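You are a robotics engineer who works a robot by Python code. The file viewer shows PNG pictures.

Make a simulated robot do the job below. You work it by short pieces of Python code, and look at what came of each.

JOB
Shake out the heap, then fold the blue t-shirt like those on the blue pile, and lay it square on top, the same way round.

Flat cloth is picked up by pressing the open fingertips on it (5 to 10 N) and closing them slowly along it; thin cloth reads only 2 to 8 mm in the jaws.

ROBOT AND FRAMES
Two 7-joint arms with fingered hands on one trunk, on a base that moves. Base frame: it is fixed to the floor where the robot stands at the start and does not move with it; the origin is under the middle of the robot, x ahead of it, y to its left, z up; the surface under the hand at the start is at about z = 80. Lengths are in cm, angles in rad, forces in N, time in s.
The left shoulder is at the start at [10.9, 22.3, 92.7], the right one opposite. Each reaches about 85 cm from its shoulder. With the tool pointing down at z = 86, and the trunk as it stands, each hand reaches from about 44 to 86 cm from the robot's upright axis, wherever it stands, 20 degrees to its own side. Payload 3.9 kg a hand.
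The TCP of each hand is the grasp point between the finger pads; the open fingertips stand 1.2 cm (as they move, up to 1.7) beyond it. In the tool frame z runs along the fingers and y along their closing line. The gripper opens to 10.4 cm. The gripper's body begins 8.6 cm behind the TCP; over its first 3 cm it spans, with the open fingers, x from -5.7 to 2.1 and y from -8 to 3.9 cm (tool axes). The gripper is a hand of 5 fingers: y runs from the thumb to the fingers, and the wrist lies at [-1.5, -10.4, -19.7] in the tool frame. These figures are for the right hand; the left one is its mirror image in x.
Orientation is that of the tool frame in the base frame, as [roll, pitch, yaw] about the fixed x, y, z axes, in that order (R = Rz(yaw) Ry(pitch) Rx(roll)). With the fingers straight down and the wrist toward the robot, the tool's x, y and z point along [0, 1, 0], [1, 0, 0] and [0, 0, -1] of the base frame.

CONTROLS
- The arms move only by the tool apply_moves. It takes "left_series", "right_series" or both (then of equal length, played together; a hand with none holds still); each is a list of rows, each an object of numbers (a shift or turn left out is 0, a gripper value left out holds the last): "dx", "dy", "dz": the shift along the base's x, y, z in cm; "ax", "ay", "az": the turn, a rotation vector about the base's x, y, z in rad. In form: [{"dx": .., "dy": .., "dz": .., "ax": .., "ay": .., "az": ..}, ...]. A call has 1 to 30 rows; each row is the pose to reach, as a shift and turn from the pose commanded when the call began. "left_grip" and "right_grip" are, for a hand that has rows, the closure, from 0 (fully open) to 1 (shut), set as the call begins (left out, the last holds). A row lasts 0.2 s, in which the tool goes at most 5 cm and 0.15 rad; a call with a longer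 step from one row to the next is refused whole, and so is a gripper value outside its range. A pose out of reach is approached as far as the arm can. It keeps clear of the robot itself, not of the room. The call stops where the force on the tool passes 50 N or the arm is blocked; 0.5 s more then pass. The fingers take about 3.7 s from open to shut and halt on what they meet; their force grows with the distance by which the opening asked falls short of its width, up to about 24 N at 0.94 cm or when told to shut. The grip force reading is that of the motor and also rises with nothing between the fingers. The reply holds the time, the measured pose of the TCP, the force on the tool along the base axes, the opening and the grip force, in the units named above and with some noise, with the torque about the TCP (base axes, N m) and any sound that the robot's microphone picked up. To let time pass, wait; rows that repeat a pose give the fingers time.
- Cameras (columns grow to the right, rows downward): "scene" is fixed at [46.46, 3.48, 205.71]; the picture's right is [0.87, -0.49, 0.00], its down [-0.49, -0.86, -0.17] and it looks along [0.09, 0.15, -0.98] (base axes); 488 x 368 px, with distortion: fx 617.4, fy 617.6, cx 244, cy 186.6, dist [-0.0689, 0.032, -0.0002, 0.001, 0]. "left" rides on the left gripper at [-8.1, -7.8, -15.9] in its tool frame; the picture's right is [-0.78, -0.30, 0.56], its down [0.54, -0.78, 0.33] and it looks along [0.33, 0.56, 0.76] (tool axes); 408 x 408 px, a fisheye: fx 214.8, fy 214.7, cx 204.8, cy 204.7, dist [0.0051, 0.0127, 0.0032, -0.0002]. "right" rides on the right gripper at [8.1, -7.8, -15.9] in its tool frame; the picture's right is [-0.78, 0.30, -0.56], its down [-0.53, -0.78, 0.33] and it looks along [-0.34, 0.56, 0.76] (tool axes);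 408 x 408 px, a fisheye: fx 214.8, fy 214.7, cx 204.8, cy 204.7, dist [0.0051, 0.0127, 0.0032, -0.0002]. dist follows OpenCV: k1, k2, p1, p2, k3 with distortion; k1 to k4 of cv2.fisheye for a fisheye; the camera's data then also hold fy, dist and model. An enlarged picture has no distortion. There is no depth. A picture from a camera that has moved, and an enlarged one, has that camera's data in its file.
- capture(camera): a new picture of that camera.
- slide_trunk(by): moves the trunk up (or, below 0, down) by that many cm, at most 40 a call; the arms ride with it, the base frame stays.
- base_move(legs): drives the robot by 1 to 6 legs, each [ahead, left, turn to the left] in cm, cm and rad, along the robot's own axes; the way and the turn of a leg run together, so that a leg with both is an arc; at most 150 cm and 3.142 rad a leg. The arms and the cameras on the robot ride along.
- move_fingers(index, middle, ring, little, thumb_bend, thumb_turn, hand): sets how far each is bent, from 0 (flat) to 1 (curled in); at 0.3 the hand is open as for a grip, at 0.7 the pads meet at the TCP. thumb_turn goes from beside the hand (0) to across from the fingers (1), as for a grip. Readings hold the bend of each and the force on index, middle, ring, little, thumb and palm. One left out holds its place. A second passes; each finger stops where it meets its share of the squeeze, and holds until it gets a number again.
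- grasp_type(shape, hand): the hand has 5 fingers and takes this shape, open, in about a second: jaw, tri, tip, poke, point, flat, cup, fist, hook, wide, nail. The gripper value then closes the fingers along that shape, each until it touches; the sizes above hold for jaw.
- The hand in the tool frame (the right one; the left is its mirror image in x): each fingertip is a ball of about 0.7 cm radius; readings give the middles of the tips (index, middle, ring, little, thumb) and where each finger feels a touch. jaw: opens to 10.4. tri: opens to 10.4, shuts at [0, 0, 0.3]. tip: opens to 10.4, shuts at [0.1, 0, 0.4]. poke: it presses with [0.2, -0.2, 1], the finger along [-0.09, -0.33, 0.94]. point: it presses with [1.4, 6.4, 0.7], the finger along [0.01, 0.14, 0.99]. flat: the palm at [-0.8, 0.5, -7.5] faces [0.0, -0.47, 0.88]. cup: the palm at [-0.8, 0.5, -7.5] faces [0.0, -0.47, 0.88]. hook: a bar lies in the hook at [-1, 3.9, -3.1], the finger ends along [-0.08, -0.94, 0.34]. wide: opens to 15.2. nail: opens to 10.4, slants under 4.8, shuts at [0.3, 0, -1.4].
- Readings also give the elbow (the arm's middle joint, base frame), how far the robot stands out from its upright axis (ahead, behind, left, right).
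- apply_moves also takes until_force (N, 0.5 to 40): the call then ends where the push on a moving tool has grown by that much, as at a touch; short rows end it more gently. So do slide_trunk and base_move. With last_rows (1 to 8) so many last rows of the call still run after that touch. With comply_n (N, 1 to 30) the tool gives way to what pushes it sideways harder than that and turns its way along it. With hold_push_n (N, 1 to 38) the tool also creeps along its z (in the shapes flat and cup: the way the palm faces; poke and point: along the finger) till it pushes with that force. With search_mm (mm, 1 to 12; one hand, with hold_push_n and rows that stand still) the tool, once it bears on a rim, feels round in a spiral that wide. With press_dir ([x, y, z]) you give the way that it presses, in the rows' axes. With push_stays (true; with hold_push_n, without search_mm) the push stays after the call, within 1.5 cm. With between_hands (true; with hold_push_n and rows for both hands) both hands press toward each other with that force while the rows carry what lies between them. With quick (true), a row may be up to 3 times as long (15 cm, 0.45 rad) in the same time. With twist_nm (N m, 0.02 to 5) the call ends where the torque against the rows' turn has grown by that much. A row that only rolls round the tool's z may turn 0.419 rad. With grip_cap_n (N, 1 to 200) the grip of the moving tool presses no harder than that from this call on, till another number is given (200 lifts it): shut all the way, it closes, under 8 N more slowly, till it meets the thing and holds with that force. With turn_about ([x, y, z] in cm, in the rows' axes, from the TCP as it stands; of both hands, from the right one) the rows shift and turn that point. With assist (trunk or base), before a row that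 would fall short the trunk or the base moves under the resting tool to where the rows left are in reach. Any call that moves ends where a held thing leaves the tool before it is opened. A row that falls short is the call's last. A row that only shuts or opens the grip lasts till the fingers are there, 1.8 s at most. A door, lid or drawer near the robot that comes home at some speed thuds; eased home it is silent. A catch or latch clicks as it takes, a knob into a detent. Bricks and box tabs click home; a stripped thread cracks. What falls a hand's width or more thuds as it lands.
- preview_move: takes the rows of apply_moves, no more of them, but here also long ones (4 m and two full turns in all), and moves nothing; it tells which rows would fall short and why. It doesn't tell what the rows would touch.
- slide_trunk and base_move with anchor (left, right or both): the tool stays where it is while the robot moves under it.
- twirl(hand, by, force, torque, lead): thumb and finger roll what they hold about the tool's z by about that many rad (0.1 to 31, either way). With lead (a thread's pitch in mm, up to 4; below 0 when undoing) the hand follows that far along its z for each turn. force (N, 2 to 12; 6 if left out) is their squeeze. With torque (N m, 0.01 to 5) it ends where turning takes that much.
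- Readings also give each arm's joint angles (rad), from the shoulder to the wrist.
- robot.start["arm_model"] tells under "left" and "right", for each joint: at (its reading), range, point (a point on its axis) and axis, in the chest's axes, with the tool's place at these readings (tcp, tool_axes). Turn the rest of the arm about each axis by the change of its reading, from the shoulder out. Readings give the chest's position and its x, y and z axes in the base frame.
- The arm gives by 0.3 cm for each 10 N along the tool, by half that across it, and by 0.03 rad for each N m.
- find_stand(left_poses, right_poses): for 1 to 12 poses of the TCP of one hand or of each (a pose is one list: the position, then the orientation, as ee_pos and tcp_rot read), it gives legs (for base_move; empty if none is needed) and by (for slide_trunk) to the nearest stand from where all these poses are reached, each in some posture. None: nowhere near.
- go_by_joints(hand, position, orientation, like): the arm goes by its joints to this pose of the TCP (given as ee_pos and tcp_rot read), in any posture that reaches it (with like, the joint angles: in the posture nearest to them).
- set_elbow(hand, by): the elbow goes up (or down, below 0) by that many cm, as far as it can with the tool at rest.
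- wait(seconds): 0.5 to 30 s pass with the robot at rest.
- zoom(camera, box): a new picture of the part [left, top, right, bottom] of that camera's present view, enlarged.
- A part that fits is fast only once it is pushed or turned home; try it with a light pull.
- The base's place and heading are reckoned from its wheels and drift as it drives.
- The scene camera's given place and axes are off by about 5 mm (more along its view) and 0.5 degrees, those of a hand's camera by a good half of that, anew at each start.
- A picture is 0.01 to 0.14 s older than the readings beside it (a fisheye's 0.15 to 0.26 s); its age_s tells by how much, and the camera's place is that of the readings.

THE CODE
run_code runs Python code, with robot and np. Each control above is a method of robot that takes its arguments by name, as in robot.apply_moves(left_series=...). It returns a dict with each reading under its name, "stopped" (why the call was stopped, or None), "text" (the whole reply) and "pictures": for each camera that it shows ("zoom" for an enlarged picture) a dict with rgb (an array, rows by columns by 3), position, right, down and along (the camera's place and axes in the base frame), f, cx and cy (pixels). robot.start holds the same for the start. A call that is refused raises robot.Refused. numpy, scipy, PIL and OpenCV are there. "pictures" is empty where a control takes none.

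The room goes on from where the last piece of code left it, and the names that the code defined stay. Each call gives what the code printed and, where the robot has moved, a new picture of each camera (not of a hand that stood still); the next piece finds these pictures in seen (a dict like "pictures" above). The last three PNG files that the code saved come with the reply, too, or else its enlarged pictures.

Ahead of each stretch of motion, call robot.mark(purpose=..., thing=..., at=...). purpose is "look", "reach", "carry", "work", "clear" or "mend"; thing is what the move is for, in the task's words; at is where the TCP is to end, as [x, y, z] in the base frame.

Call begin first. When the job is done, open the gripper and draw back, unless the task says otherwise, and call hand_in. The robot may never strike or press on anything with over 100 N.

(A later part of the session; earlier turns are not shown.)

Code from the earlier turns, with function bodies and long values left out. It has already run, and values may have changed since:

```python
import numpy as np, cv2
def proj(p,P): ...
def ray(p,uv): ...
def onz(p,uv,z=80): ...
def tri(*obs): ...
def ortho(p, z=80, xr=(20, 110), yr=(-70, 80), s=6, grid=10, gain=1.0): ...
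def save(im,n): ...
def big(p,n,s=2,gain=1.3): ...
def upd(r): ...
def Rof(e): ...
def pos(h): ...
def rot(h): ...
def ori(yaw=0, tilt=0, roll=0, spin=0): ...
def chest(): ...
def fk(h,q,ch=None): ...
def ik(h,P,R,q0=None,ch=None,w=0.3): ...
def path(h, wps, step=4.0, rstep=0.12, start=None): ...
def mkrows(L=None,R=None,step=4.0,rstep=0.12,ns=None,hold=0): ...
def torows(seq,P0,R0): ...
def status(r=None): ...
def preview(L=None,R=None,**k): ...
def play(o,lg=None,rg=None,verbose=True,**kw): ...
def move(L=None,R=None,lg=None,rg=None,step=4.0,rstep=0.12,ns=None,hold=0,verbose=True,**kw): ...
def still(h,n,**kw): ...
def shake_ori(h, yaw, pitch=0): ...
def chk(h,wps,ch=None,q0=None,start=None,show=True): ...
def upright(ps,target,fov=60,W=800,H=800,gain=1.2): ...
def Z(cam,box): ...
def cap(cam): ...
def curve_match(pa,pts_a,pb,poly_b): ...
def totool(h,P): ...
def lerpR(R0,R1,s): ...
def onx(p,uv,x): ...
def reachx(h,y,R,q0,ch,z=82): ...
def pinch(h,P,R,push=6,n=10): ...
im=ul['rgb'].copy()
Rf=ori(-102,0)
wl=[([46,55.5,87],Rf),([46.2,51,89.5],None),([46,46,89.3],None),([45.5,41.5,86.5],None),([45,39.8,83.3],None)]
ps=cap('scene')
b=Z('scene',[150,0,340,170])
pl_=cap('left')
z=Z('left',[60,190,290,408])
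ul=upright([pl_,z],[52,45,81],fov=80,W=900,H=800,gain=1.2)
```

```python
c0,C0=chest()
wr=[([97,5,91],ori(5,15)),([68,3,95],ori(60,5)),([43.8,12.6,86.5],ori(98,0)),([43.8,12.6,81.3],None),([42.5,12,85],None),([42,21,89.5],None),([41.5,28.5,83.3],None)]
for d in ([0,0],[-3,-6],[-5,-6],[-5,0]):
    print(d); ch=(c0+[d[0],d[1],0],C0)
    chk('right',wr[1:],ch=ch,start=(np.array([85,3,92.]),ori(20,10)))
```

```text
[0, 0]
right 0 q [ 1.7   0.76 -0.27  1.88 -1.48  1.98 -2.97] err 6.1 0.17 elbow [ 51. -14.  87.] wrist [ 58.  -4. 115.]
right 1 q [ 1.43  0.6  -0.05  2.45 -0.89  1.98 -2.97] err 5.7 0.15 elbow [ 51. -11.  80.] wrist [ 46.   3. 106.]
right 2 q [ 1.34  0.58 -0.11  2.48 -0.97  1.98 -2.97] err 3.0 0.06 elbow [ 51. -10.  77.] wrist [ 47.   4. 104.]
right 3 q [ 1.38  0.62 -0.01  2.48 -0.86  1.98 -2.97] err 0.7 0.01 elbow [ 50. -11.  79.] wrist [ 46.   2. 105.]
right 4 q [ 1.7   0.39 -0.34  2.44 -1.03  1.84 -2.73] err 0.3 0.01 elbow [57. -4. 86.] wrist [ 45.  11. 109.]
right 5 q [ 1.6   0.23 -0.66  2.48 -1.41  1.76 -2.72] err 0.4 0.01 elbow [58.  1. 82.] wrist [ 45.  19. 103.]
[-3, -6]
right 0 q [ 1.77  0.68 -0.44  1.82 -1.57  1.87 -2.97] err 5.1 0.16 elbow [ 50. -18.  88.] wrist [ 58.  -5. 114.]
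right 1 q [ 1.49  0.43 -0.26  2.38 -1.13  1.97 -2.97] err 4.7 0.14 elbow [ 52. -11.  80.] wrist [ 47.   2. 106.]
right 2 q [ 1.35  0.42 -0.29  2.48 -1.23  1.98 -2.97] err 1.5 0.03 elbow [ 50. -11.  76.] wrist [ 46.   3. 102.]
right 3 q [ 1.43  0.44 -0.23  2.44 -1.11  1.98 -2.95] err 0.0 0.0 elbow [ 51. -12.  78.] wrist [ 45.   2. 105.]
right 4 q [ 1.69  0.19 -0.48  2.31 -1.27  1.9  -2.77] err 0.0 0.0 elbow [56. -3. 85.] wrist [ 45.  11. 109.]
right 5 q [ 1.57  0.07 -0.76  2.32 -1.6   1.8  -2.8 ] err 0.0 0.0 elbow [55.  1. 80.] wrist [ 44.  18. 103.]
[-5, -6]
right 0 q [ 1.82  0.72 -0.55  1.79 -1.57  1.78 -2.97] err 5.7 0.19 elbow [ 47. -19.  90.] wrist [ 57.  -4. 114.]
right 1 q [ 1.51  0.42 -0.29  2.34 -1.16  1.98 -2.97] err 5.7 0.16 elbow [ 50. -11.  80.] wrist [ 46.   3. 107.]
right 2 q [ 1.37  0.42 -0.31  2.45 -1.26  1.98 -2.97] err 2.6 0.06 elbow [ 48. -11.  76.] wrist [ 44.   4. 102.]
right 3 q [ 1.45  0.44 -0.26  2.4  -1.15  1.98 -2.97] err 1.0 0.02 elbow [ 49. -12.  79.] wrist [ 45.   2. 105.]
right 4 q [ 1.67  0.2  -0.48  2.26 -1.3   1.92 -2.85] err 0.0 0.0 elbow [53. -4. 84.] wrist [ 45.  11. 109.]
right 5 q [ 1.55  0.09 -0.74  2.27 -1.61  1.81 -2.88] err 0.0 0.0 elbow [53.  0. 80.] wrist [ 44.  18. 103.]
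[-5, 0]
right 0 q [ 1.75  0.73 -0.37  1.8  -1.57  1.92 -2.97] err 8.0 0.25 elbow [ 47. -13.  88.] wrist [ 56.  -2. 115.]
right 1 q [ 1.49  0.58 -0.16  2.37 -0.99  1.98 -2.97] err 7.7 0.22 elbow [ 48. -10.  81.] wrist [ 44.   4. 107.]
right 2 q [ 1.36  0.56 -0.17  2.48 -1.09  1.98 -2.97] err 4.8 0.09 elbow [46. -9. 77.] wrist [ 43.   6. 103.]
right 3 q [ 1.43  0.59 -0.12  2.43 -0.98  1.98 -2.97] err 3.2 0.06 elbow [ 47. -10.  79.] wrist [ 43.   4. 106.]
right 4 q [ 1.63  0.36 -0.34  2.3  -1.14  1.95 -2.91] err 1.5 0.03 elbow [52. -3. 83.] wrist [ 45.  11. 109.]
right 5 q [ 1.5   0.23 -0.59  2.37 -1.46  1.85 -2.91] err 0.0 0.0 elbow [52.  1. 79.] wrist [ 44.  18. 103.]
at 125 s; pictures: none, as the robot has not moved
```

```python
qm=np.array([2.4,1.2,-1.55,2.15,2.35,-1.45,-0.9])
for d in ([0,0],[0,-6],[-3,-6],[0,-9]):
    print(d); ch=(c0+[d[0],d[1],0],C0)
    chk('right',wr[2:],ch=ch,q0=qm,start=(np.array([44,12.6,92.]),ori(98,0)))
```

```text
[0, 0]
right 0 q [ 2.52  1.34 -1.49  2.44  2.47 -1.29 -0.51] err 0.0 0.0 elbow [ 35. -24.  96.] wrist [ 47.   2. 106.]
right 1 q [ 2.38  1.38 -1.55  2.48  2.34 -1.23 -0.59] err 1.1 0.02 elbow [ 34. -24.  95.] wrist [ 48.   2. 101.]
right 2 q [ 2.47  1.4  -1.46  2.48  2.46 -1.3  -0.53] err 0.5 0.01 elbow [ 33. -24.  95.] wrist [ 46.   2. 105.]
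right 3 q [ 2.59  1.   -1.42  2.44  2.46 -1.09 -0.2 ] err 0.3 0.01 elbow [ 42. -19. 103.] wrist [ 45.  11. 109.]
right 4 q [ 2.55  0.68 -1.59  2.48  2.12 -0.79  0.06] err 0.4 0.01 elbow [ 49. -11. 106.] wrist [ 45.  19. 103.]
[0, -6]
right 0 q [ 2.55  1.11 -1.52  2.46  2.4  -1.1  -0.34] err 0.0 0.0 elbow [ 40. -27. 101.] wrist [ 47.   2. 106.]
right 1 q [ 2.39  1.11 -1.57  2.48  2.25 -1.06 -0.38] err 1.5 0.03 elbow [ 42. -27.  98.] wrist [ 49.   3. 102.]
right 2 q [ 2.47  1.13 -1.46  2.48  2.38 -1.13 -0.33] err 1.0 0.02 elbow [ 40. -27.  99.] wrist [ 47.   2. 105.]
right 3 q [ 2.6   0.76 -1.44  2.39  2.35 -0.96 -0.04] err 0.3 0.01 elbow [ 47. -19. 107.] wrist [ 45.  11. 109.]
right 4 q [ 2.61  0.44 -1.64  2.39  2.02 -0.67  0.22] err 0.0 0.0 elbow [ 51. -10. 110.] wrist [ 44.  18. 103.]
[-3, -6]
right 0 q [ 2.51  1.08 -1.55  2.38  2.37 -1.13 -0.4 ] err 0.0 0.0 elbow [ 38. -26. 100.] wrist [ 47.   2. 106.]
right 1 q [ 2.41  1.11 -1.64  2.46  2.21 -1.03 -0.41] err 0.0 0.0 elbow [ 39. -27.  98.] wrist [ 47.   2. 101.]
right 2 q [ 2.49  1.13 -1.56  2.44  2.35 -1.11 -0.39] err 0.0 0.0 elbow [ 37. -27.  99.] wrist [ 45.   2. 105.]
right 3 q [ 2.61  0.76 -1.52  2.31  2.36 -0.97 -0.16] err 0.0 0.0 elbow [ 44. -19. 107.] wrist [ 45.  11. 109.]
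right 4 q [ 2.6   0.47 -1.69  2.32  2.08 -0.68  0.06] err 0.0 0.0 elbow [ 48. -11. 109.] wrist [ 44.  18. 103.]
[0, -9]
right 0 q [ 2.57  0.99 -1.55  2.45  2.36 -1.02 -0.25] err 0.0 0.0 elbow [ 43. -27. 103.] wrist [ 47.   2. 106.]
right 1 q [ 2.43  0.97 -1.61  2.48  2.2  -0.96 -0.27] err 1.3 0.03 elbow [ 45. -27. 100.] wrist [ 48.   3. 102.]
right 2 q [ 2.5   1.01 -1.5   2.48  2.33 -1.03 -0.23] err 0.8 0.02 elbow [ 43. -28. 101.] wrist [ 46.   2. 105.]
right 3 q [ 2.64  0.65 -1.48  2.35  2.31 -0.9   0.01] err 0.0 0.0 elbow [ 48. -19. 109.] wrist [ 45.  11. 109.]
right 4 q [ 2.66  0.33 -1.67  2.32  2.02 -0.61  0.24] err 0.0 0.0 elbow [ 51. -10. 112.] wrist [ 44.  18. 103.]
at 125 s; pictures: none, as the robot has not moved
```

```python
robot.mark(purpose='reach',thing="the t-shirt's left cuff",at=[88,56,81.3])
r=move(L=[([45,39.8,83.3],None),([45.5,40.5,89],ori(-100,0))],lg=0.55,ns=[4,3])
wl=[([66,50,94],ori(-70,0)),([86,55,90],ori(-42,0))]
chk('left',wl+[([89,56,81.3],None)])
r=move(L=wl,lg=0.48,ns=[7,7])
pl_=cap('left'); z=Z('left',[90,130,330,370])
save(ortho(z,z=80.5,xr=(74,106),yr=(38,70),s=24,grid=2,gain=1.2),'a.png')
ps=cap('scene')
save(ortho(ps,z=80.3,xr=(30,120),yr=(-20,75),s=9),'b.png')
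```

```text
left [45.53, 40.5, 88.95] [3.14, -0.002, -0.175] F [-0.2, 0.1, 0.1] w 4.65 gf 0.1 ff [0.1, 0.1, 0.1, 0.0, 0.0, 0.0] q [ 2.5   1.02 -1.44  2.36  2.42 -1.16 -0.35] el [42.5, 79.41, 101.7]
right [98.97, 7.5, 82.51] [2.787, -0.003, 1.567] F [-0.3, 0.5, 0.8] w 0.0 gf 24.4 ff [0.0, 0.0, 0.1, 0.1, 0.0, 0.1] q [ 1.89  0.54 -1.23  1.11 -2.31  0.97 -2.49] el [55.8, -7.3, 90.4]
t 128.1 base [15.15, 29.87, -0.001] chest [23.29, 30.24, 92.86] trunk [-6.4, 32.8]
left 0 q [ 2.49  1.   -1.57  1.73  2.2  -1.37 -0.39] err 0.0 0.0 elbow [ 43.  79. 101.] wrist [ 64.  60. 114.]
left 1 q [ 2.35  0.68 -1.7   1.04  2.01 -1.23 -0.38] err 0.0 0.0 elbow [ 51.  72. 102.] wrist [ 79.  63. 110.]
left 2 q [ 2.18  0.67 -1.71  0.97  2.01 -1.1  -0.49] err 0.0 0.0 elbow [53. 71. 97.] wrist [ 82.  64. 101.]
left [86.02, 54.99, 89.94] [-3.136, 0.004, 0.841] F [-0.1, 0.0, 0.1] w 5.34 gf 0.1 ff [0.0, 0.0, 0.0, 0.0, 0.1, 0.0] q [ 2.35  0.69 -1.69  1.06  2.   -1.24 -0.36] el [51.1, 71.9, 101.5]
right [98.94, 7.53, 82.59] [2.787, -0.003, 1.567] F [-0.5, 0.3, 0.7] w 0.0 gf 24.2 ff [0.1, 0.0, 0.0, 0.0, 0.0, 0.0] q [ 1.89  0.55 -1.23  1.12 -2.31  0.98 -2.49] el [55.7, -7.5, 90.4]
t 131.3 base [15.15, 29.87, -0.001] chest [23.45, 30.25, 92.76] trunk [-6.4, 32.8]
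at 131 s; pictures: scene, left, a.png, b.png
```

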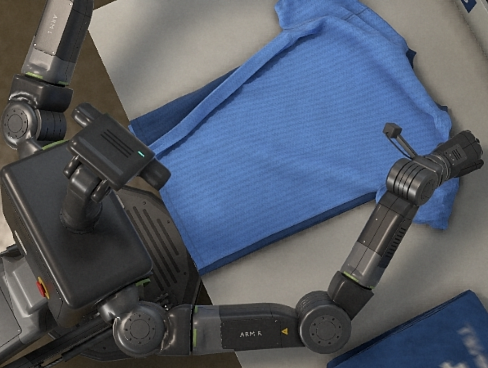

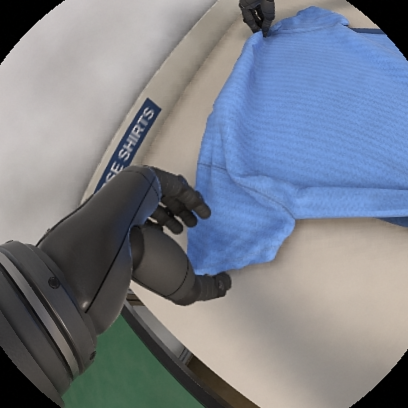

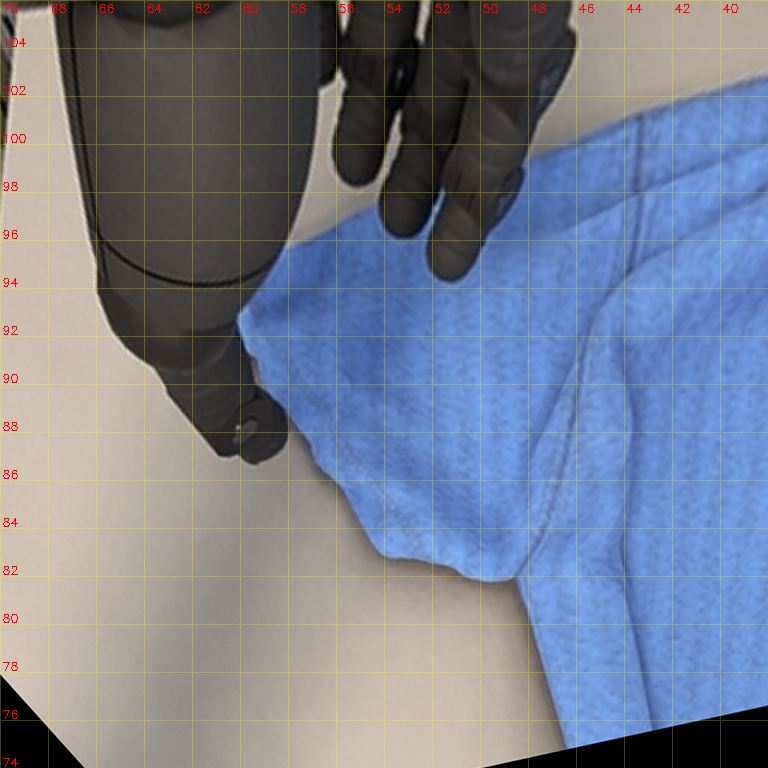

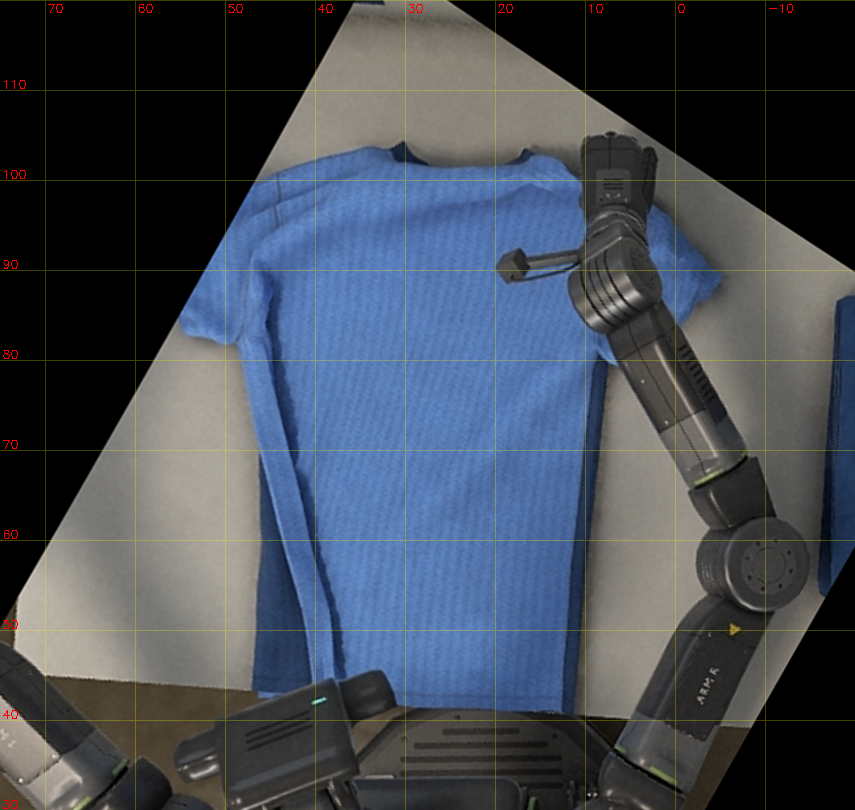

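```python
Rc=ori(-50,0)
chk('left',[([89.8,55.9,81.3],Rc)])
r=pinch('left',[89.8,55.9,81.3],Rc)
z=Z('left',[140,170,280,310]); big(z,'a.png',gain=1.1)
```

```text
left 0 q [ 2.15  0.6  -1.64  0.81  2.07 -1.2  -0.71] err 0.0 0.0 elbow [55. 69. 97.] wrist [ 84.  65. 101.]
touch [89.85, 55.88, 81.35] [0.0, 0.0, 0.0, 0.1, 0.0, 0.1] True
press [89.84, 55.91, 81.32] [0.8, 0.6, 5.0] [0.0, 0.1, 0.0, 0.1, 0.1, 0.0]
left [89.84, 55.74, 81.35] [3.133, -0.005, 0.698] F [1.1, -1.3, 5.3] w 0.15 gf 24.1 ff [0.0, 0.1, 0.0, 0.0, 0.0, 0.1] q [ 2.14  0.61 -1.63  0.84  2.05 -1.19 -0.69] el [54.1, 69.7, 96.7]
right [98.93, 7.48, 82.58] [2.787, -0.003, 1.567] F [-0.3, 0.3, 0.7] w 0.0 gf 24.0 ff [0.0, 0.0, 0.0, 0.0, 0.1, 0.1] q [ 1.89  0.55 -1.23  1.12 -2.31  0.98 -2.49] el [55.7, -7.4, 90.4]
t 140.1 base [15.15, 29.87, -0.001] chest [23.36, 30.21, 92.82] trunk [-6.4, 32.8]
[[-0.64, 2.0, 0.34], [1.08, 1.63, 0.35], [2.75, 0.99, 0.06], [4.23, 1.17, -1.17], [0.06, 0.33, 0.24]]
at 140 s; pictures: scene, left, a.png
```

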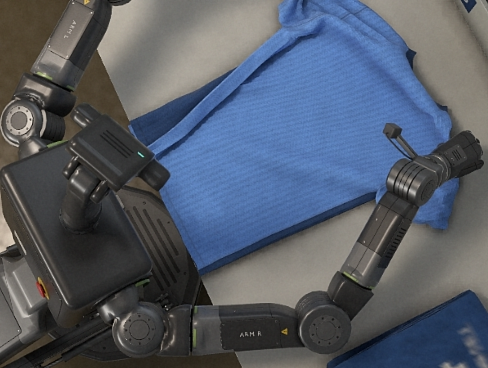

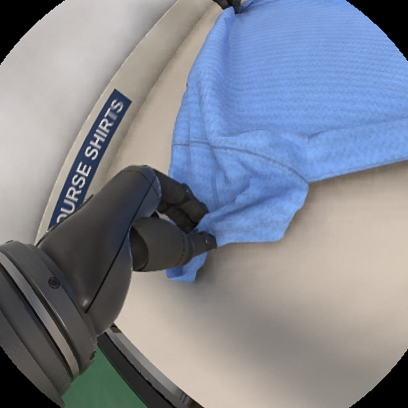

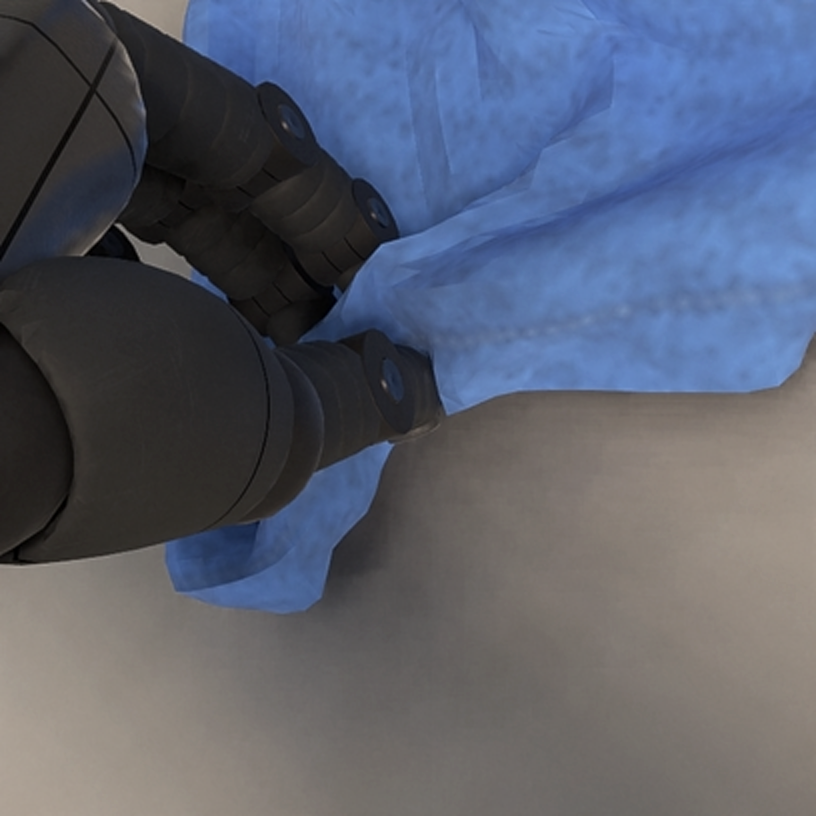

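```python
robot.mark(purpose='work',thing="the t-shirt: smooth its top",at=[90.3,59.5,84.5])
wl=[([90,57,84],ori(-48,4)),([90.8,60,84.5],ori(-45,10))]; wr=[([100,7.5,83.3],ori(0,20)),([101.8,7.8,83],ori(0,20))]
chk('left',wl);chk('right',wr)
r=move(L=wl,R=wr,ns=[3,3],hold=1)
ps=cap('scene')
save(ortho(ps,z=80.3,xr=(30,120),yr=(-20,75),s=9),'b.png')
```

```text
left 0 q [ 2.16  0.64 -1.6   0.82  2.07 -1.19 -0.7 ] err 0.0 0.0 elbow [54. 70. 97.] wrist [ 83.  67. 103.]
left 1 q [ 2.13  0.71 -1.56  0.83  2.11 -1.12 -0.74] err 0.0 0.0 elbow [52. 72. 96.] wrist [ 82.  71. 102.]
right 0 q [ 1.91  0.49 -1.22  1.01 -2.28  0.96 -2.55] err 0.0 0.0 elbow [57. -6. 91.] wrist [83.  6. 98.]
right 1 q [ 1.92  0.42 -1.22  0.88 -2.26  0.91 -2.62] err 0.0 0.0 elbow [58. -4. 91.] wrist [85.  6. 98.]
left [90.76, 60.2, 84.12] [2.974, 0.002, 0.787] F [0.5, -2.2, -0.3] w 0.13 gf 23.7 ff [0.0, 0.1, 0.0, 0.0, 0.0, 0.0] q [ 2.13  0.72 -1.53  0.85  2.08 -1.13 -0.72] el [52.1, 72.7, 96.09]
right [101.78, 7.87, 83.07] [2.791, -0.003, 1.569] F [-1.3, 1.9, 0.2] w 0.0 gf 23.6 ff [0.0, 0.0, 0.0, 0.1, 0.0, 0.1] q [ 1.92  0.44 -1.22  0.91 -2.26  0.92 -2.6 ] el [57.2, -4.3, 91.4]
t 141.9 base [15.15, 29.87, -0.001] chest [23.43, 30.27, 92.81] trunk [-6.4, 32.8]
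at 142 s; pictures: scene, right, left, b.png
```

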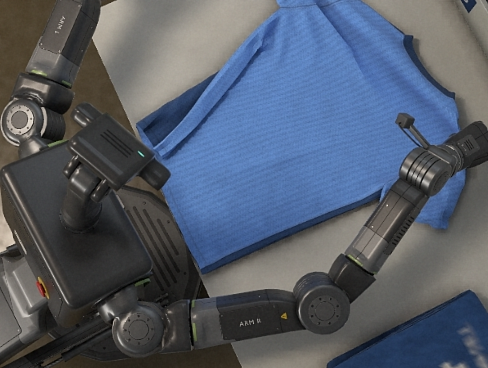

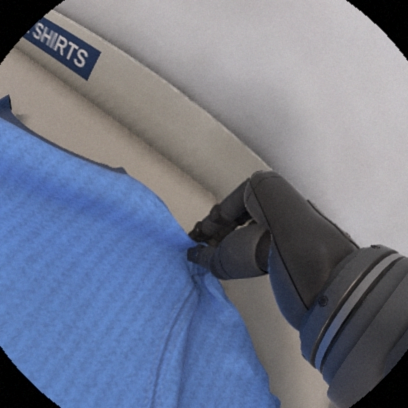

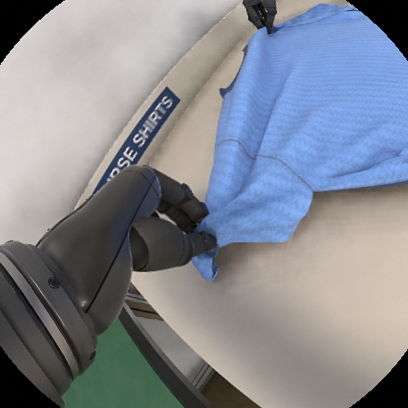

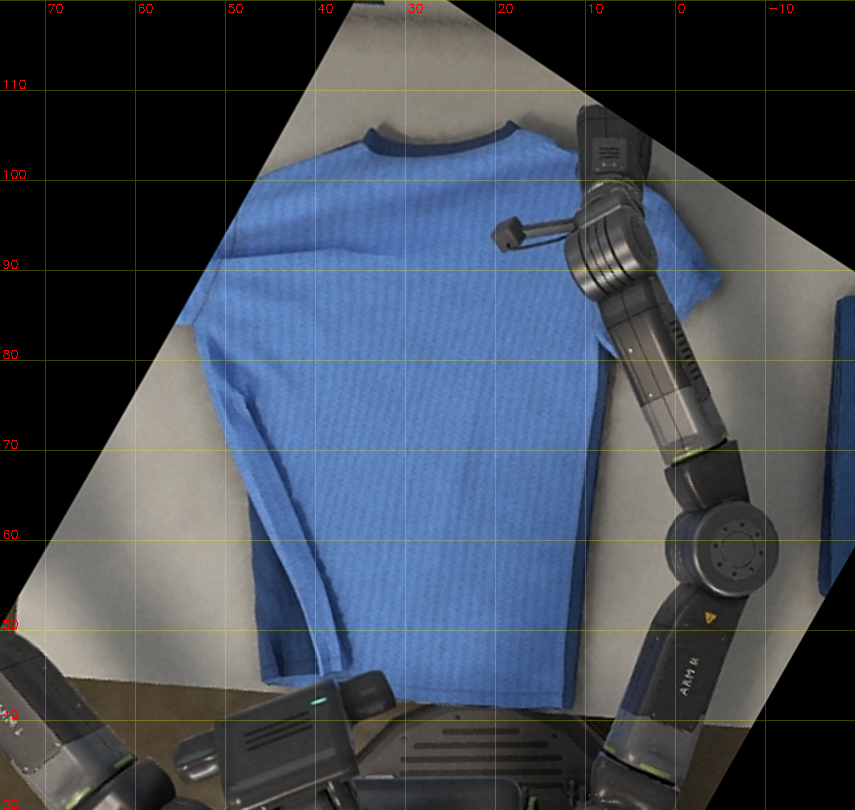

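```python
def jcheck(h,q0,q1,n=12):
    cam=np.array([8.1 if h=='right' else -8.1,-7.8,-15.9])
    for s in np.linspace(0,1,n):
        P,Rm,pts=fk(h,q0+(q1-q0)*s); print(round(s,2),'tcp',P.round(0),'cam',(P+Rm@cam).round(0),'elb',pts[3].round(0),'wr',pts[5].round(0))
qa=chk('right',[([99,5,93],ori(0,25))])
qb,e,er=ik('right',np.array([49,12,93.]),ori(98,0),qm,w=0.3); print(qb,e,er)
jcheck('right',qa,qb)
```

```text
right 0 q [ 2.04  0.55 -1.18  1.05 -2.24  1.02 -2.62] err 0.0 0.0 elbow [56. -8. 95.] wrist [ 81.   4. 106.]
[ 2.56771749  1.19083032 -1.46696032  2.15553421  2.52505202 -1.43357218
 -0.55272744] 0.0014488406673894016 3.675227592759796e-05
0.0 tcp [99.  5. 93.] cam [ 85.  13. 104.] elb [56. -8. 95.] wr [ 81.   4. 106.]
0.09 tcp [96. 14. 99.] cam [ 81.  13. 112.] elb [55. -9. 96.] wr [ 79.   3. 109.]
0.18 tcp [ 90.  20. 108.] cam [ 77.  10. 119.] elb [ 53. -11.  97.] wr [ 76.   3. 111.]
0.27 tcp [ 85.  21. 118.] cam [ 76.   5. 123.] elb [ 52. -12.  98.] wr [ 74.   3. 112.]
0.36 tcp [ 82.  18. 125.] cam [ 76.  -0. 123.] elb [ 50. -14.  99.] wr [ 71.   2. 113.]
0.45 tcp [ 82.  13. 129.] cam [ 76.  -3. 120.] elb [ 49. -15.  99.] wr [ 69.   2. 114.]
0.55 tcp [ 83.   9. 127.] cam [ 75.  -3. 114.] elb [ 47. -17. 100.] wr [ 66.   2. 115.]
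0.64 tcp [ 84.   7. 121.] cam [ 71.  -1. 109.] elb [ 45. -18. 100.] wr [ 63.   2. 115.]
0.73 tcp [ 81.   8. 112.] cam [ 64.   1. 105.] elb [ 44. -19. 100.] wr [ 60.   2. 115.]
0.82 tcp [ 74.  11. 102.] cam [ 56.   3. 104.] elb [ 42. -20. 100.] wr [ 57.   2. 114.]
0.91 tcp [63. 12. 96.] cam [ 48.   4. 105.] elb [ 40. -21. 100.] wr [ 55.   2. 114.]
1.0 tcp [49. 12. 93.] cam [ 42.   3. 109.] elb [ 38. -22. 100.] wr [ 52.   2. 113.]
at 142 s; pictures: none, as the robot has not moved
```

```python
robot.mark(purpose='reach',thing="the t-shirt's right hem corner",at=[44,12.8,81.3])
r=move(R=[([101.8,7.8,83.2],None),([99,5,93],ori(0,25))],rg=0.48,ns=[4,4])
e=ori(98,0).as_euler('xyz').tolist()
r=upd(robot.go_by_joints(hand='right',position=[48,14,93],orientation=e,like=qb.tolist())); status(r); print(r['text'].split('\n')[-1])
ps=cap('scene')
save(ortho(ps,z=80.3,xr=(30,120),yr=(-20,75),s=9),'b.png')
```

```text
left [90.78, 60.21, 84.09] [2.976, 0.002, 0.789] F [0.3, -0.7, -0.4] w 0.13 gf 23.9 ff [0.0, 0.0, 0.0, 0.1, 0.0, 0.0] q [ 2.13  0.72 -1.53  0.85  2.08 -1.13 -0.72] el [52.1, 72.7, 96.09]
right [99.07, 4.96, 92.89] [2.712, 0.006, 1.568] F [-0.1, -0.5, 0.2] w 5.42 gf 0.0 ff [0.0, 0.0, 0.0, 0.0, 0.0, 0.1] q [ 2.05  0.56 -1.19  1.06 -2.23  1.02 -2.62] el [55.4, -7.7, 95.0]
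t 145.0 base [15.15, 29.87, -0.001] chest [23.42, 30.25, 92.8] trunk [-6.4, 32.8]
left [90.75, 60.17, 84.13] [2.976, 0.002, 0.787] F [0.4, -0.6, -0.3] w 0.13 gf 24.3 ff [0.0, 0.1, 0.0, 0.1, 0.1, 0.1] q [ 2.13  0.72 -1.55  0.84  2.09 -1.13 -0.72] el [52.2, 72.6, 96.2]
right [47.99, 13.98, 93.09] [3.141, 0.004, -3.002] F [0.1, 0.2, 0.4] w 5.42 gf 0.0 ff [0.1, 0.0, 0.0, 0.0, 0.0, 0.0] q [ 2.5   1.15 -1.35  2.2   2.51 -1.4  -0.46] el [39.6, -21.1, 99.7]
t 151.9 base [15.15, 29.87, -0.001] chest [23.3, 30.22, 92.8] trunk [-6.4, 32.8]
chest axes: [[0.9279, 0.0018, -0.3729], [-0.002, 1.0, -0.0001], [0.3729, 0.0008, 0.9279]]
at 152 s; pictures: scene, right, b.png
```

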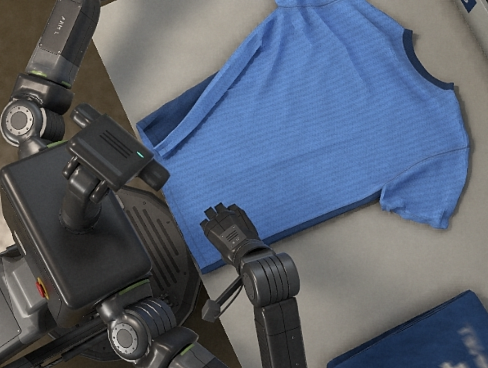

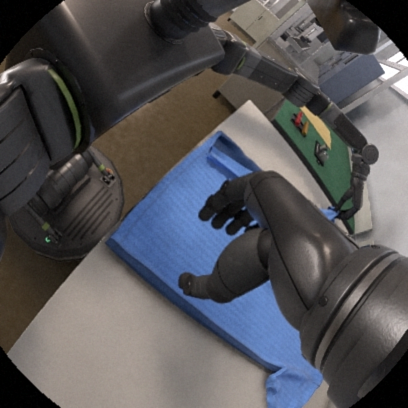

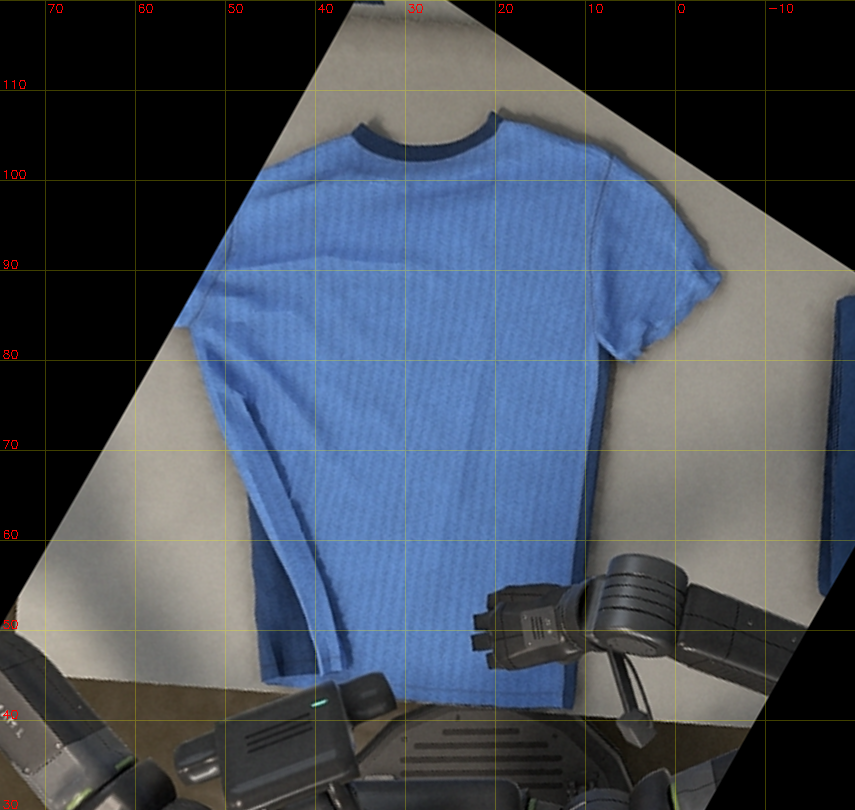

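```python
robot.mark(purpose='work',thing="the t-shirt: fold its left sleeve in",at=[87.5,27,83])
wl=[([90.5,57.5,90],ori(-48,8)),([90,51,95],ori(-55,5)),([89,43,96.5],ori(-62,0)),([88.2,35,94],ori(-68,0)),([87.6,29,88.5],ori(-72,0)),([87.4,27.3,85],ori(-74,0))]
chk('left',wl)
r=move(L=wl,ns=[3,3,3,3,3,2],hold=2)
ps=cap('scene')
save(ortho(ps,z=80.6,xr=(30,120),yr=(-20,75),s=9),'b.png')
```

```text
left 0 q [ 2.23  0.59 -1.54  0.69  2.1  -1.27 -0.74] err 0.0 0.0 elbow [54. 69. 99.] wrist [ 83.  68. 108.]
left 1 q [ 2.31  0.35 -1.53  0.42  2.12 -1.45 -0.81] err 0.0 0.0 elbow [ 56.  62. 103.] wrist [ 84.  62. 114.]
left 2 q [ 2.35  0.07 -1.54  0.13  2.11 -1.58 -0.9 ] err 0.4 0.01 elbow [ 57.  53. 104.] wrist [ 85.  53. 116.]
left 3 q [ 2.31 -0.05 -1.53  0.13  2.13 -1.54 -0.9 ] err 0.3 0.01 elbow [ 57.  49. 103.] wrist [ 85.  45. 114.]
left 4 q [ 2.22 -0.05 -1.53  0.33  2.12 -1.4  -0.84] err 0.0 0.0 elbow [ 58.  49. 100.] wrist [ 86.  39. 108.]
left 5 q [ 2.16 -0.04 -1.54  0.41  2.11 -1.33 -0.84] err 0.0 0.0 elbow [59. 49. 98.] wrist [ 86.  38. 105.]
left [89.19, 44.63, 96.17] [3.117, -0.005, 0.511] F [0.2, -0.2, -0.3] w 0.13 gf 23.9 ff [0.0, 0.0, 0.1, 0.1, 0.0, 0.0] q [ 2.34  0.16 -1.49  0.25  2.07 -1.55 -0.86] el [56.8, 55.7, 104.0]
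right [48.01, 13.9, 93.07] [3.141, 0.004, -3.002] F [0.1, 0.1, 0.2] w 5.42 gf 0.0 ff [0.1, 0.0, 0.0, 0.0, 0.0, 0.0] q [ 2.49  1.15 -1.35  2.2   2.51 -1.4  -0.46] el [39.5, -21.1, 99.8]
t 154.3 base [15.15, 29.87, -0.001] chest [23.29, 30.14, 92.87] trunk [-6.4, 32.8]
at 155 s; pictures: scene, left, b.png
```

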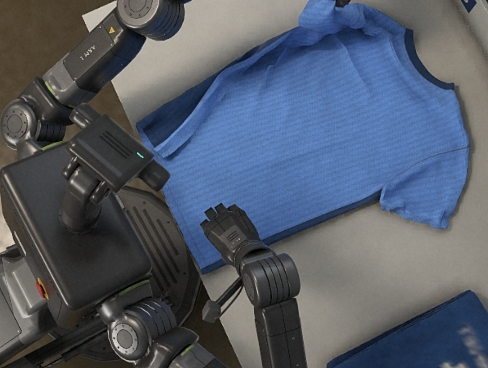

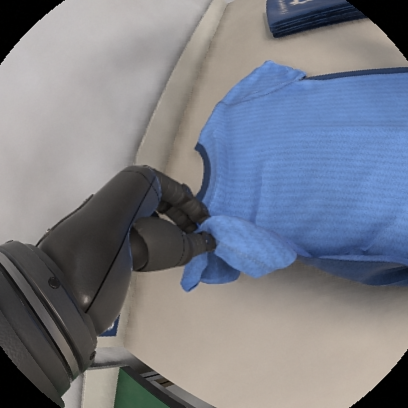

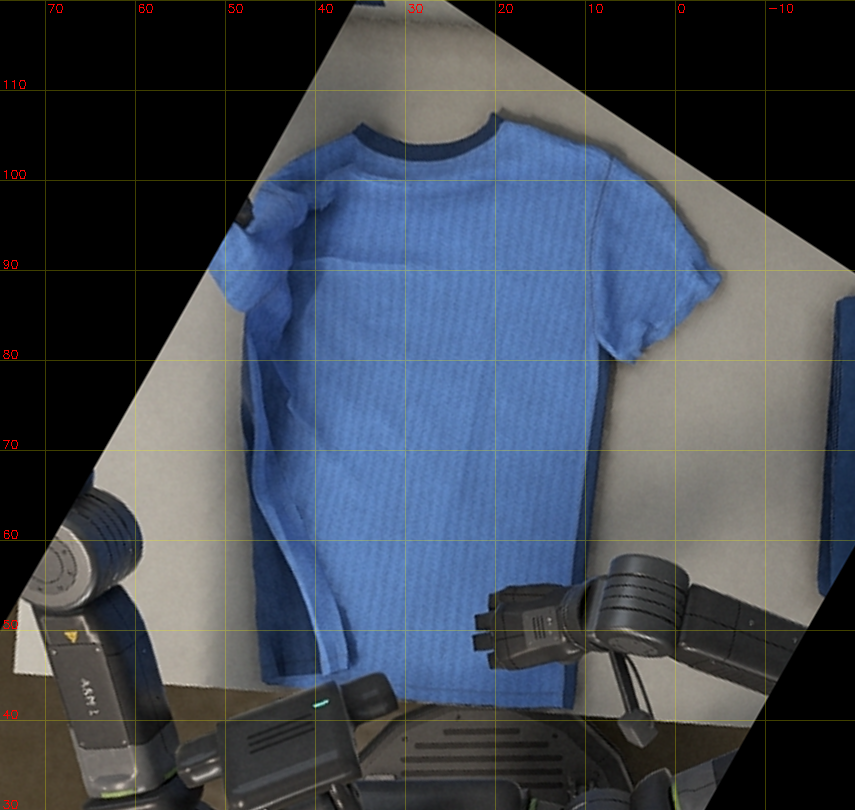

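```python
print(r['text'][-500:])
wl=[([88.3,36,94.3],ori(-58,6)),([87.6,29,88.5],ori(-62,4)),([87.4,27.3,85],ori(-65,0))]
chk('left',wl)
r=move(L=wl,ns=[4,3,2],hold=2)
ps=cap('scene')
save(ortho(ps,z=80.6,xr=(30,120),yr=(-20,75),s=9),'b.png')
```

```text
1.04, 3.42, 0.43], [-2.76, 3.36, -0.05], [-4.31, 3.61, -1.14], [-0.04, -3.52, 0.23]]
right_joint angles: [2.494, 1.148, -1.349, 2.197, 2.506, -1.403, -0.459]
right_elbow: [39.5, -21.1, 99.8]
left joints allow a turn about the tool's z of: [0.0, -2.094]
trunk travel left (down, up): [-6.4, 32.8]
robot x, y, heading: [15.15, 29.87, -0.001]
stands out: [80.0, 45.0, 32.0, 58.0]
chest position: [23.29, 30.14, 92.87]
chest axes: [[0.9283, 0.0022, -0.3719], [-0.002, 1.0, 0.0008], [0.3719, 0.0, 0.9283]]
left 0 q [ 2.29  0.26 -1.5   0.72  2.04 -1.26 -0.52] err 0.0 0.0 elbow [ 57.  59. 102.] wrist [ 83.  47. 113.]
left 1 q [ 2.21  0.15 -1.53  0.75  2.02 -1.17 -0.5 ] err 0.0 0.0 elbow [ 58.  55. 100.] wrist [ 83.  40. 107.]
left 2 q [ 2.17  0.06 -1.55  0.65  2.01 -1.21 -0.57] err 0.0 0.0 elbow [59. 52. 99.] wrist [ 84.  37. 105.]
left [87.22, 27.42, 84.92] [-3.14, 0.002, 0.44] F [0.0, 0.0, 0.1] w 0.11 gf 24.1 ff [0.0, 0.1, 0.0, 0.0, 0.0, 0.0] q [ 2.19  0.08 -1.61  0.7   2.06 -1.18 -0.55] el [58.5, 53.3, 99.3]
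right [48.0, 13.89, 93.07] [3.14, 0.004, -3.002] F [0.0, 0.3, 0.4] w 5.42 gf 0.0 ff [0.1, 0.0, 0.0, 0.0, 0.0, 0.0] q [ 2.49  1.15 -1.35  2.2   2.51 -1.4  -0.46] el [39.6, -21.1, 99.8]
t 157.7 base [15.15, 29.87, -0.001] chest [23.28, 30.1, 92.88] trunk [-6.4, 32.8]
at 158 s; pictures: scene, left, b.png
```

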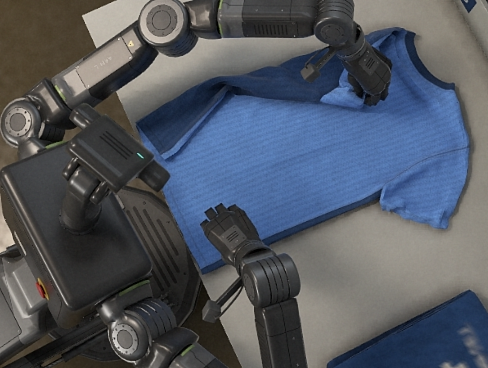

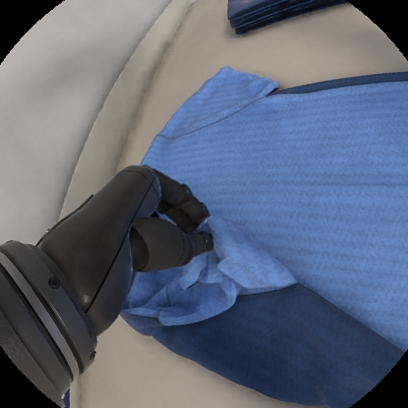

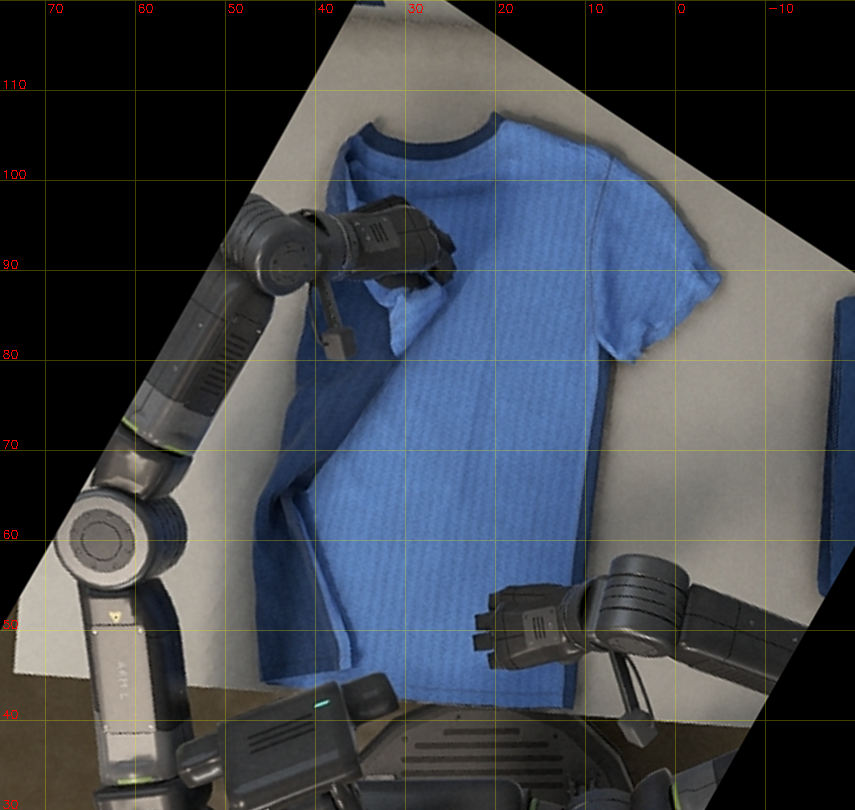

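```python
wl=[([88.5,32,89.5],ori(-62,4)),([89.3,36.5,90],ori(-60,6)),([89.5,33,86.5],ori(-60,4)),([89.3,31.3,83.2],ori(-60,0))]
chk('left',wl)
r=move(L=wl,ns=[3,2,3,3],hold=2)
ps=cap('scene')
save(ortho(ps,z=80.6,xr=(30,120),yr=(-20,75),s=9),'b.png')
z=Z('left',[90,190,408,408])
pl_=cap('left');ul=upright([pl_,z],[85,38,81],fov=90,W=900,H=800,gain=1.2); save(ul['rgb'],'a.png')
```

```text
left 0 q [ 2.23  0.17 -1.57  0.68  2.09 -1.21 -0.58] err 0.0 0.0 elbow [ 58.  56. 101.] wrist [ 84.  43. 108.]
left 1 q [ 2.23  0.28 -1.55  0.73  2.1  -1.2  -0.6 ] err 0.0 0.0 elbow [ 57.  59. 100.] wrist [ 84.  48. 109.]
left 2 q [ 2.19  0.2  -1.58  0.71  2.07 -1.15 -0.57] err 0.0 0.0 elbow [58. 57. 99.] wrist [ 85.  44. 105.]
left 3 q [ 2.16  0.13 -1.62  0.67  2.05 -1.16 -0.55] err 0.0 0.0 elbow [59. 55. 98.] wrist [ 85.  41. 103.]
left [89.28, 31.31, 83.23] [3.142, 0.003, 0.518] F [0.4, -0.2, 0.4] w 0.11 gf 24.0 ff [0.0, 0.0, 0.0, 0.1, 0.0, 0.0] q [ 2.15  0.14 -1.6   0.68  2.02 -1.17 -0.55] el [58.7, 55.2, 98.1]
right [47.99, 13.89, 93.07] [3.14, 0.005, -3.002] F [0.1, 0.3, 0.3] w 5.42 gf 0.1 ff [0.0, 0.1, 0.0, 0.0, 0.1, 0.0] q [ 2.49  1.15 -1.35  2.2   2.51 -1.4  -0.46] el [39.6, -21.1, 99.8]
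t 160.7 base [15.15, 29.87, -0.001] chest [23.28, 30.1, 92.87] trunk [-6.4, 32.8]
at 161 s; pictures: scene, left, b.png, a.png
```

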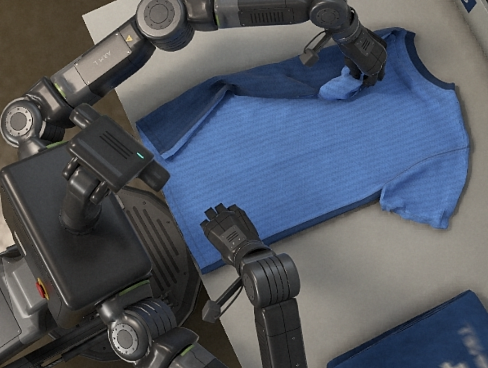

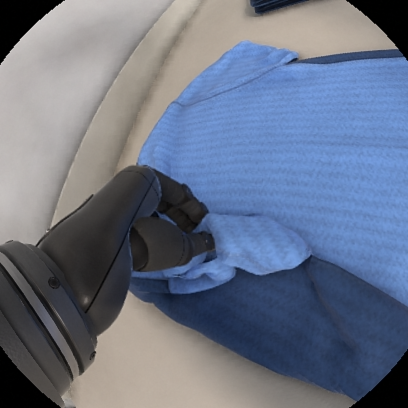

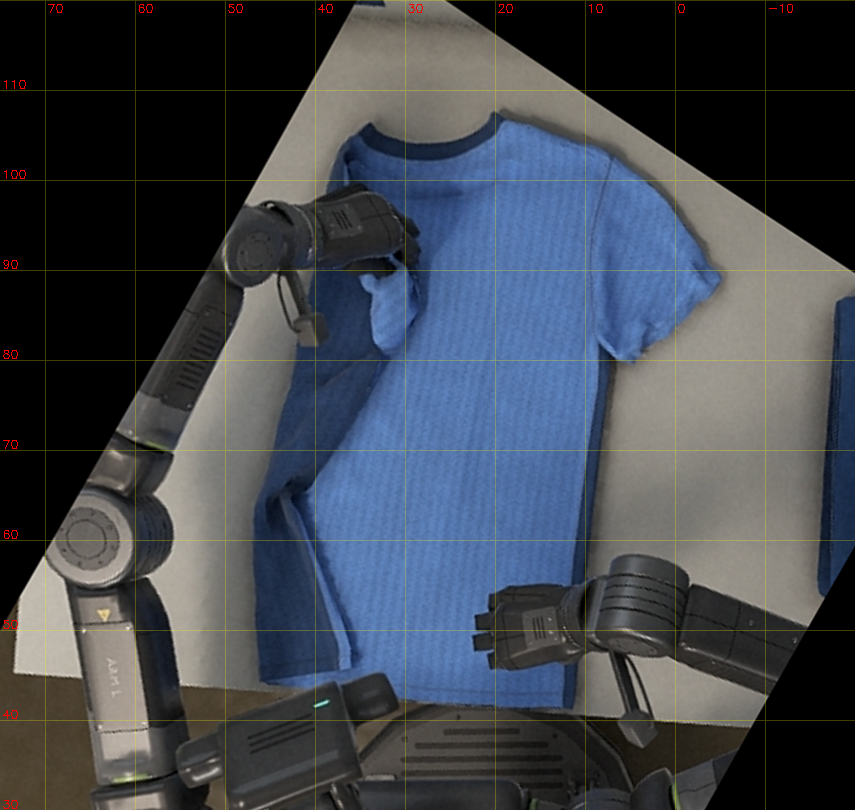

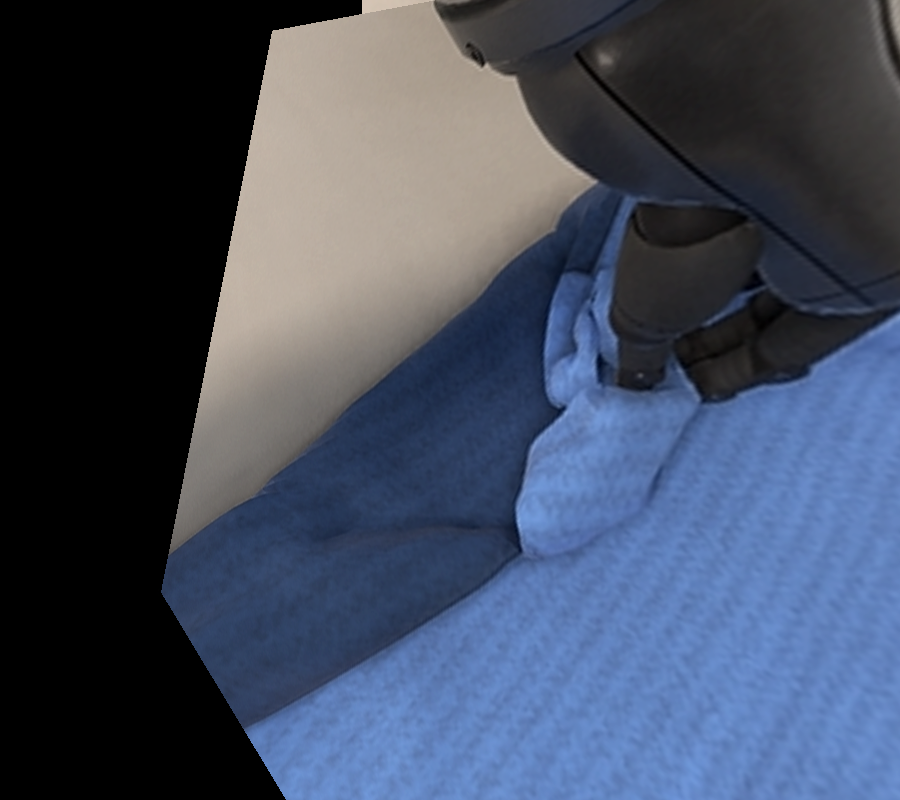

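```python
robot.mark(purpose='mend',thing="the t-shirt: redo the left sleeve fold wider",at=[89,30.5,83])
wl=[([89.5,35,89],ori(-58,5)),([90,43,93.5],ori(-55,8)),([90.8,52,90.5],ori(-50,8)),([91,56.5,86.5],ori(-48,8))]
chk('left',wl)
r=move(L=wl,ns=[3,3,3,3],hold=1)
ps=cap('scene')
save(ortho(ps,z=80.6,xr=(30,120),yr=(-20,75),s=9),'b.png')
```

```text
left 0 q [ 2.22  0.25 -1.55  0.74  2.05 -1.18 -0.54] err 0.0 0.0 elbow [ 58.  58. 100.] wrist [ 84.  46. 108.]
left 1 q [ 2.27  0.38 -1.51  0.71  2.08 -1.25 -0.61] err 0.0 0.0 elbow [ 56.  62. 101.] wrist [ 84.  55. 112.]
left 2 q [ 2.22  0.53 -1.52  0.73  2.07 -1.24 -0.67] err 0.0 0.0 elbow [ 55.  67. 100.] wrist [ 84.  63. 109.]
left 3 q [ 2.16  0.61 -1.52  0.76  2.07 -1.2  -0.73] err 0.0 0.0 elbow [54. 70. 97.] wrist [ 83.  67. 105.]
left [91.04, 56.58, 86.48] [3.002, 0.002, 0.738] F [0.3, -0.3, -0.2] w 0.11 gf 24.3 ff [0.0, 0.1, 0.1, 0.1, 0.0, 0.0] q [ 2.17  0.62 -1.54  0.78  2.08 -1.19 -0.71] el [53.7, 70.0, 97.7]
right [48.0, 13.96, 93.09] [3.141, 0.004, -3.002] F [0.1, 0.2, 0.4] w 5.42 gf 0.1 ff [0.0, 0.0, 0.1, 0.0, 0.1, 0.0] q [ 2.49  1.15 -1.35  2.2   2.5  -1.4  -0.46] el [39.5, -21.2, 99.8]
t 163.9 base [15.15, 29.87, -0.001] chest [23.24, 30.21, 92.94] trunk [-6.4, 32.8]
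at 164 s; pictures: scene, left, b.png
```

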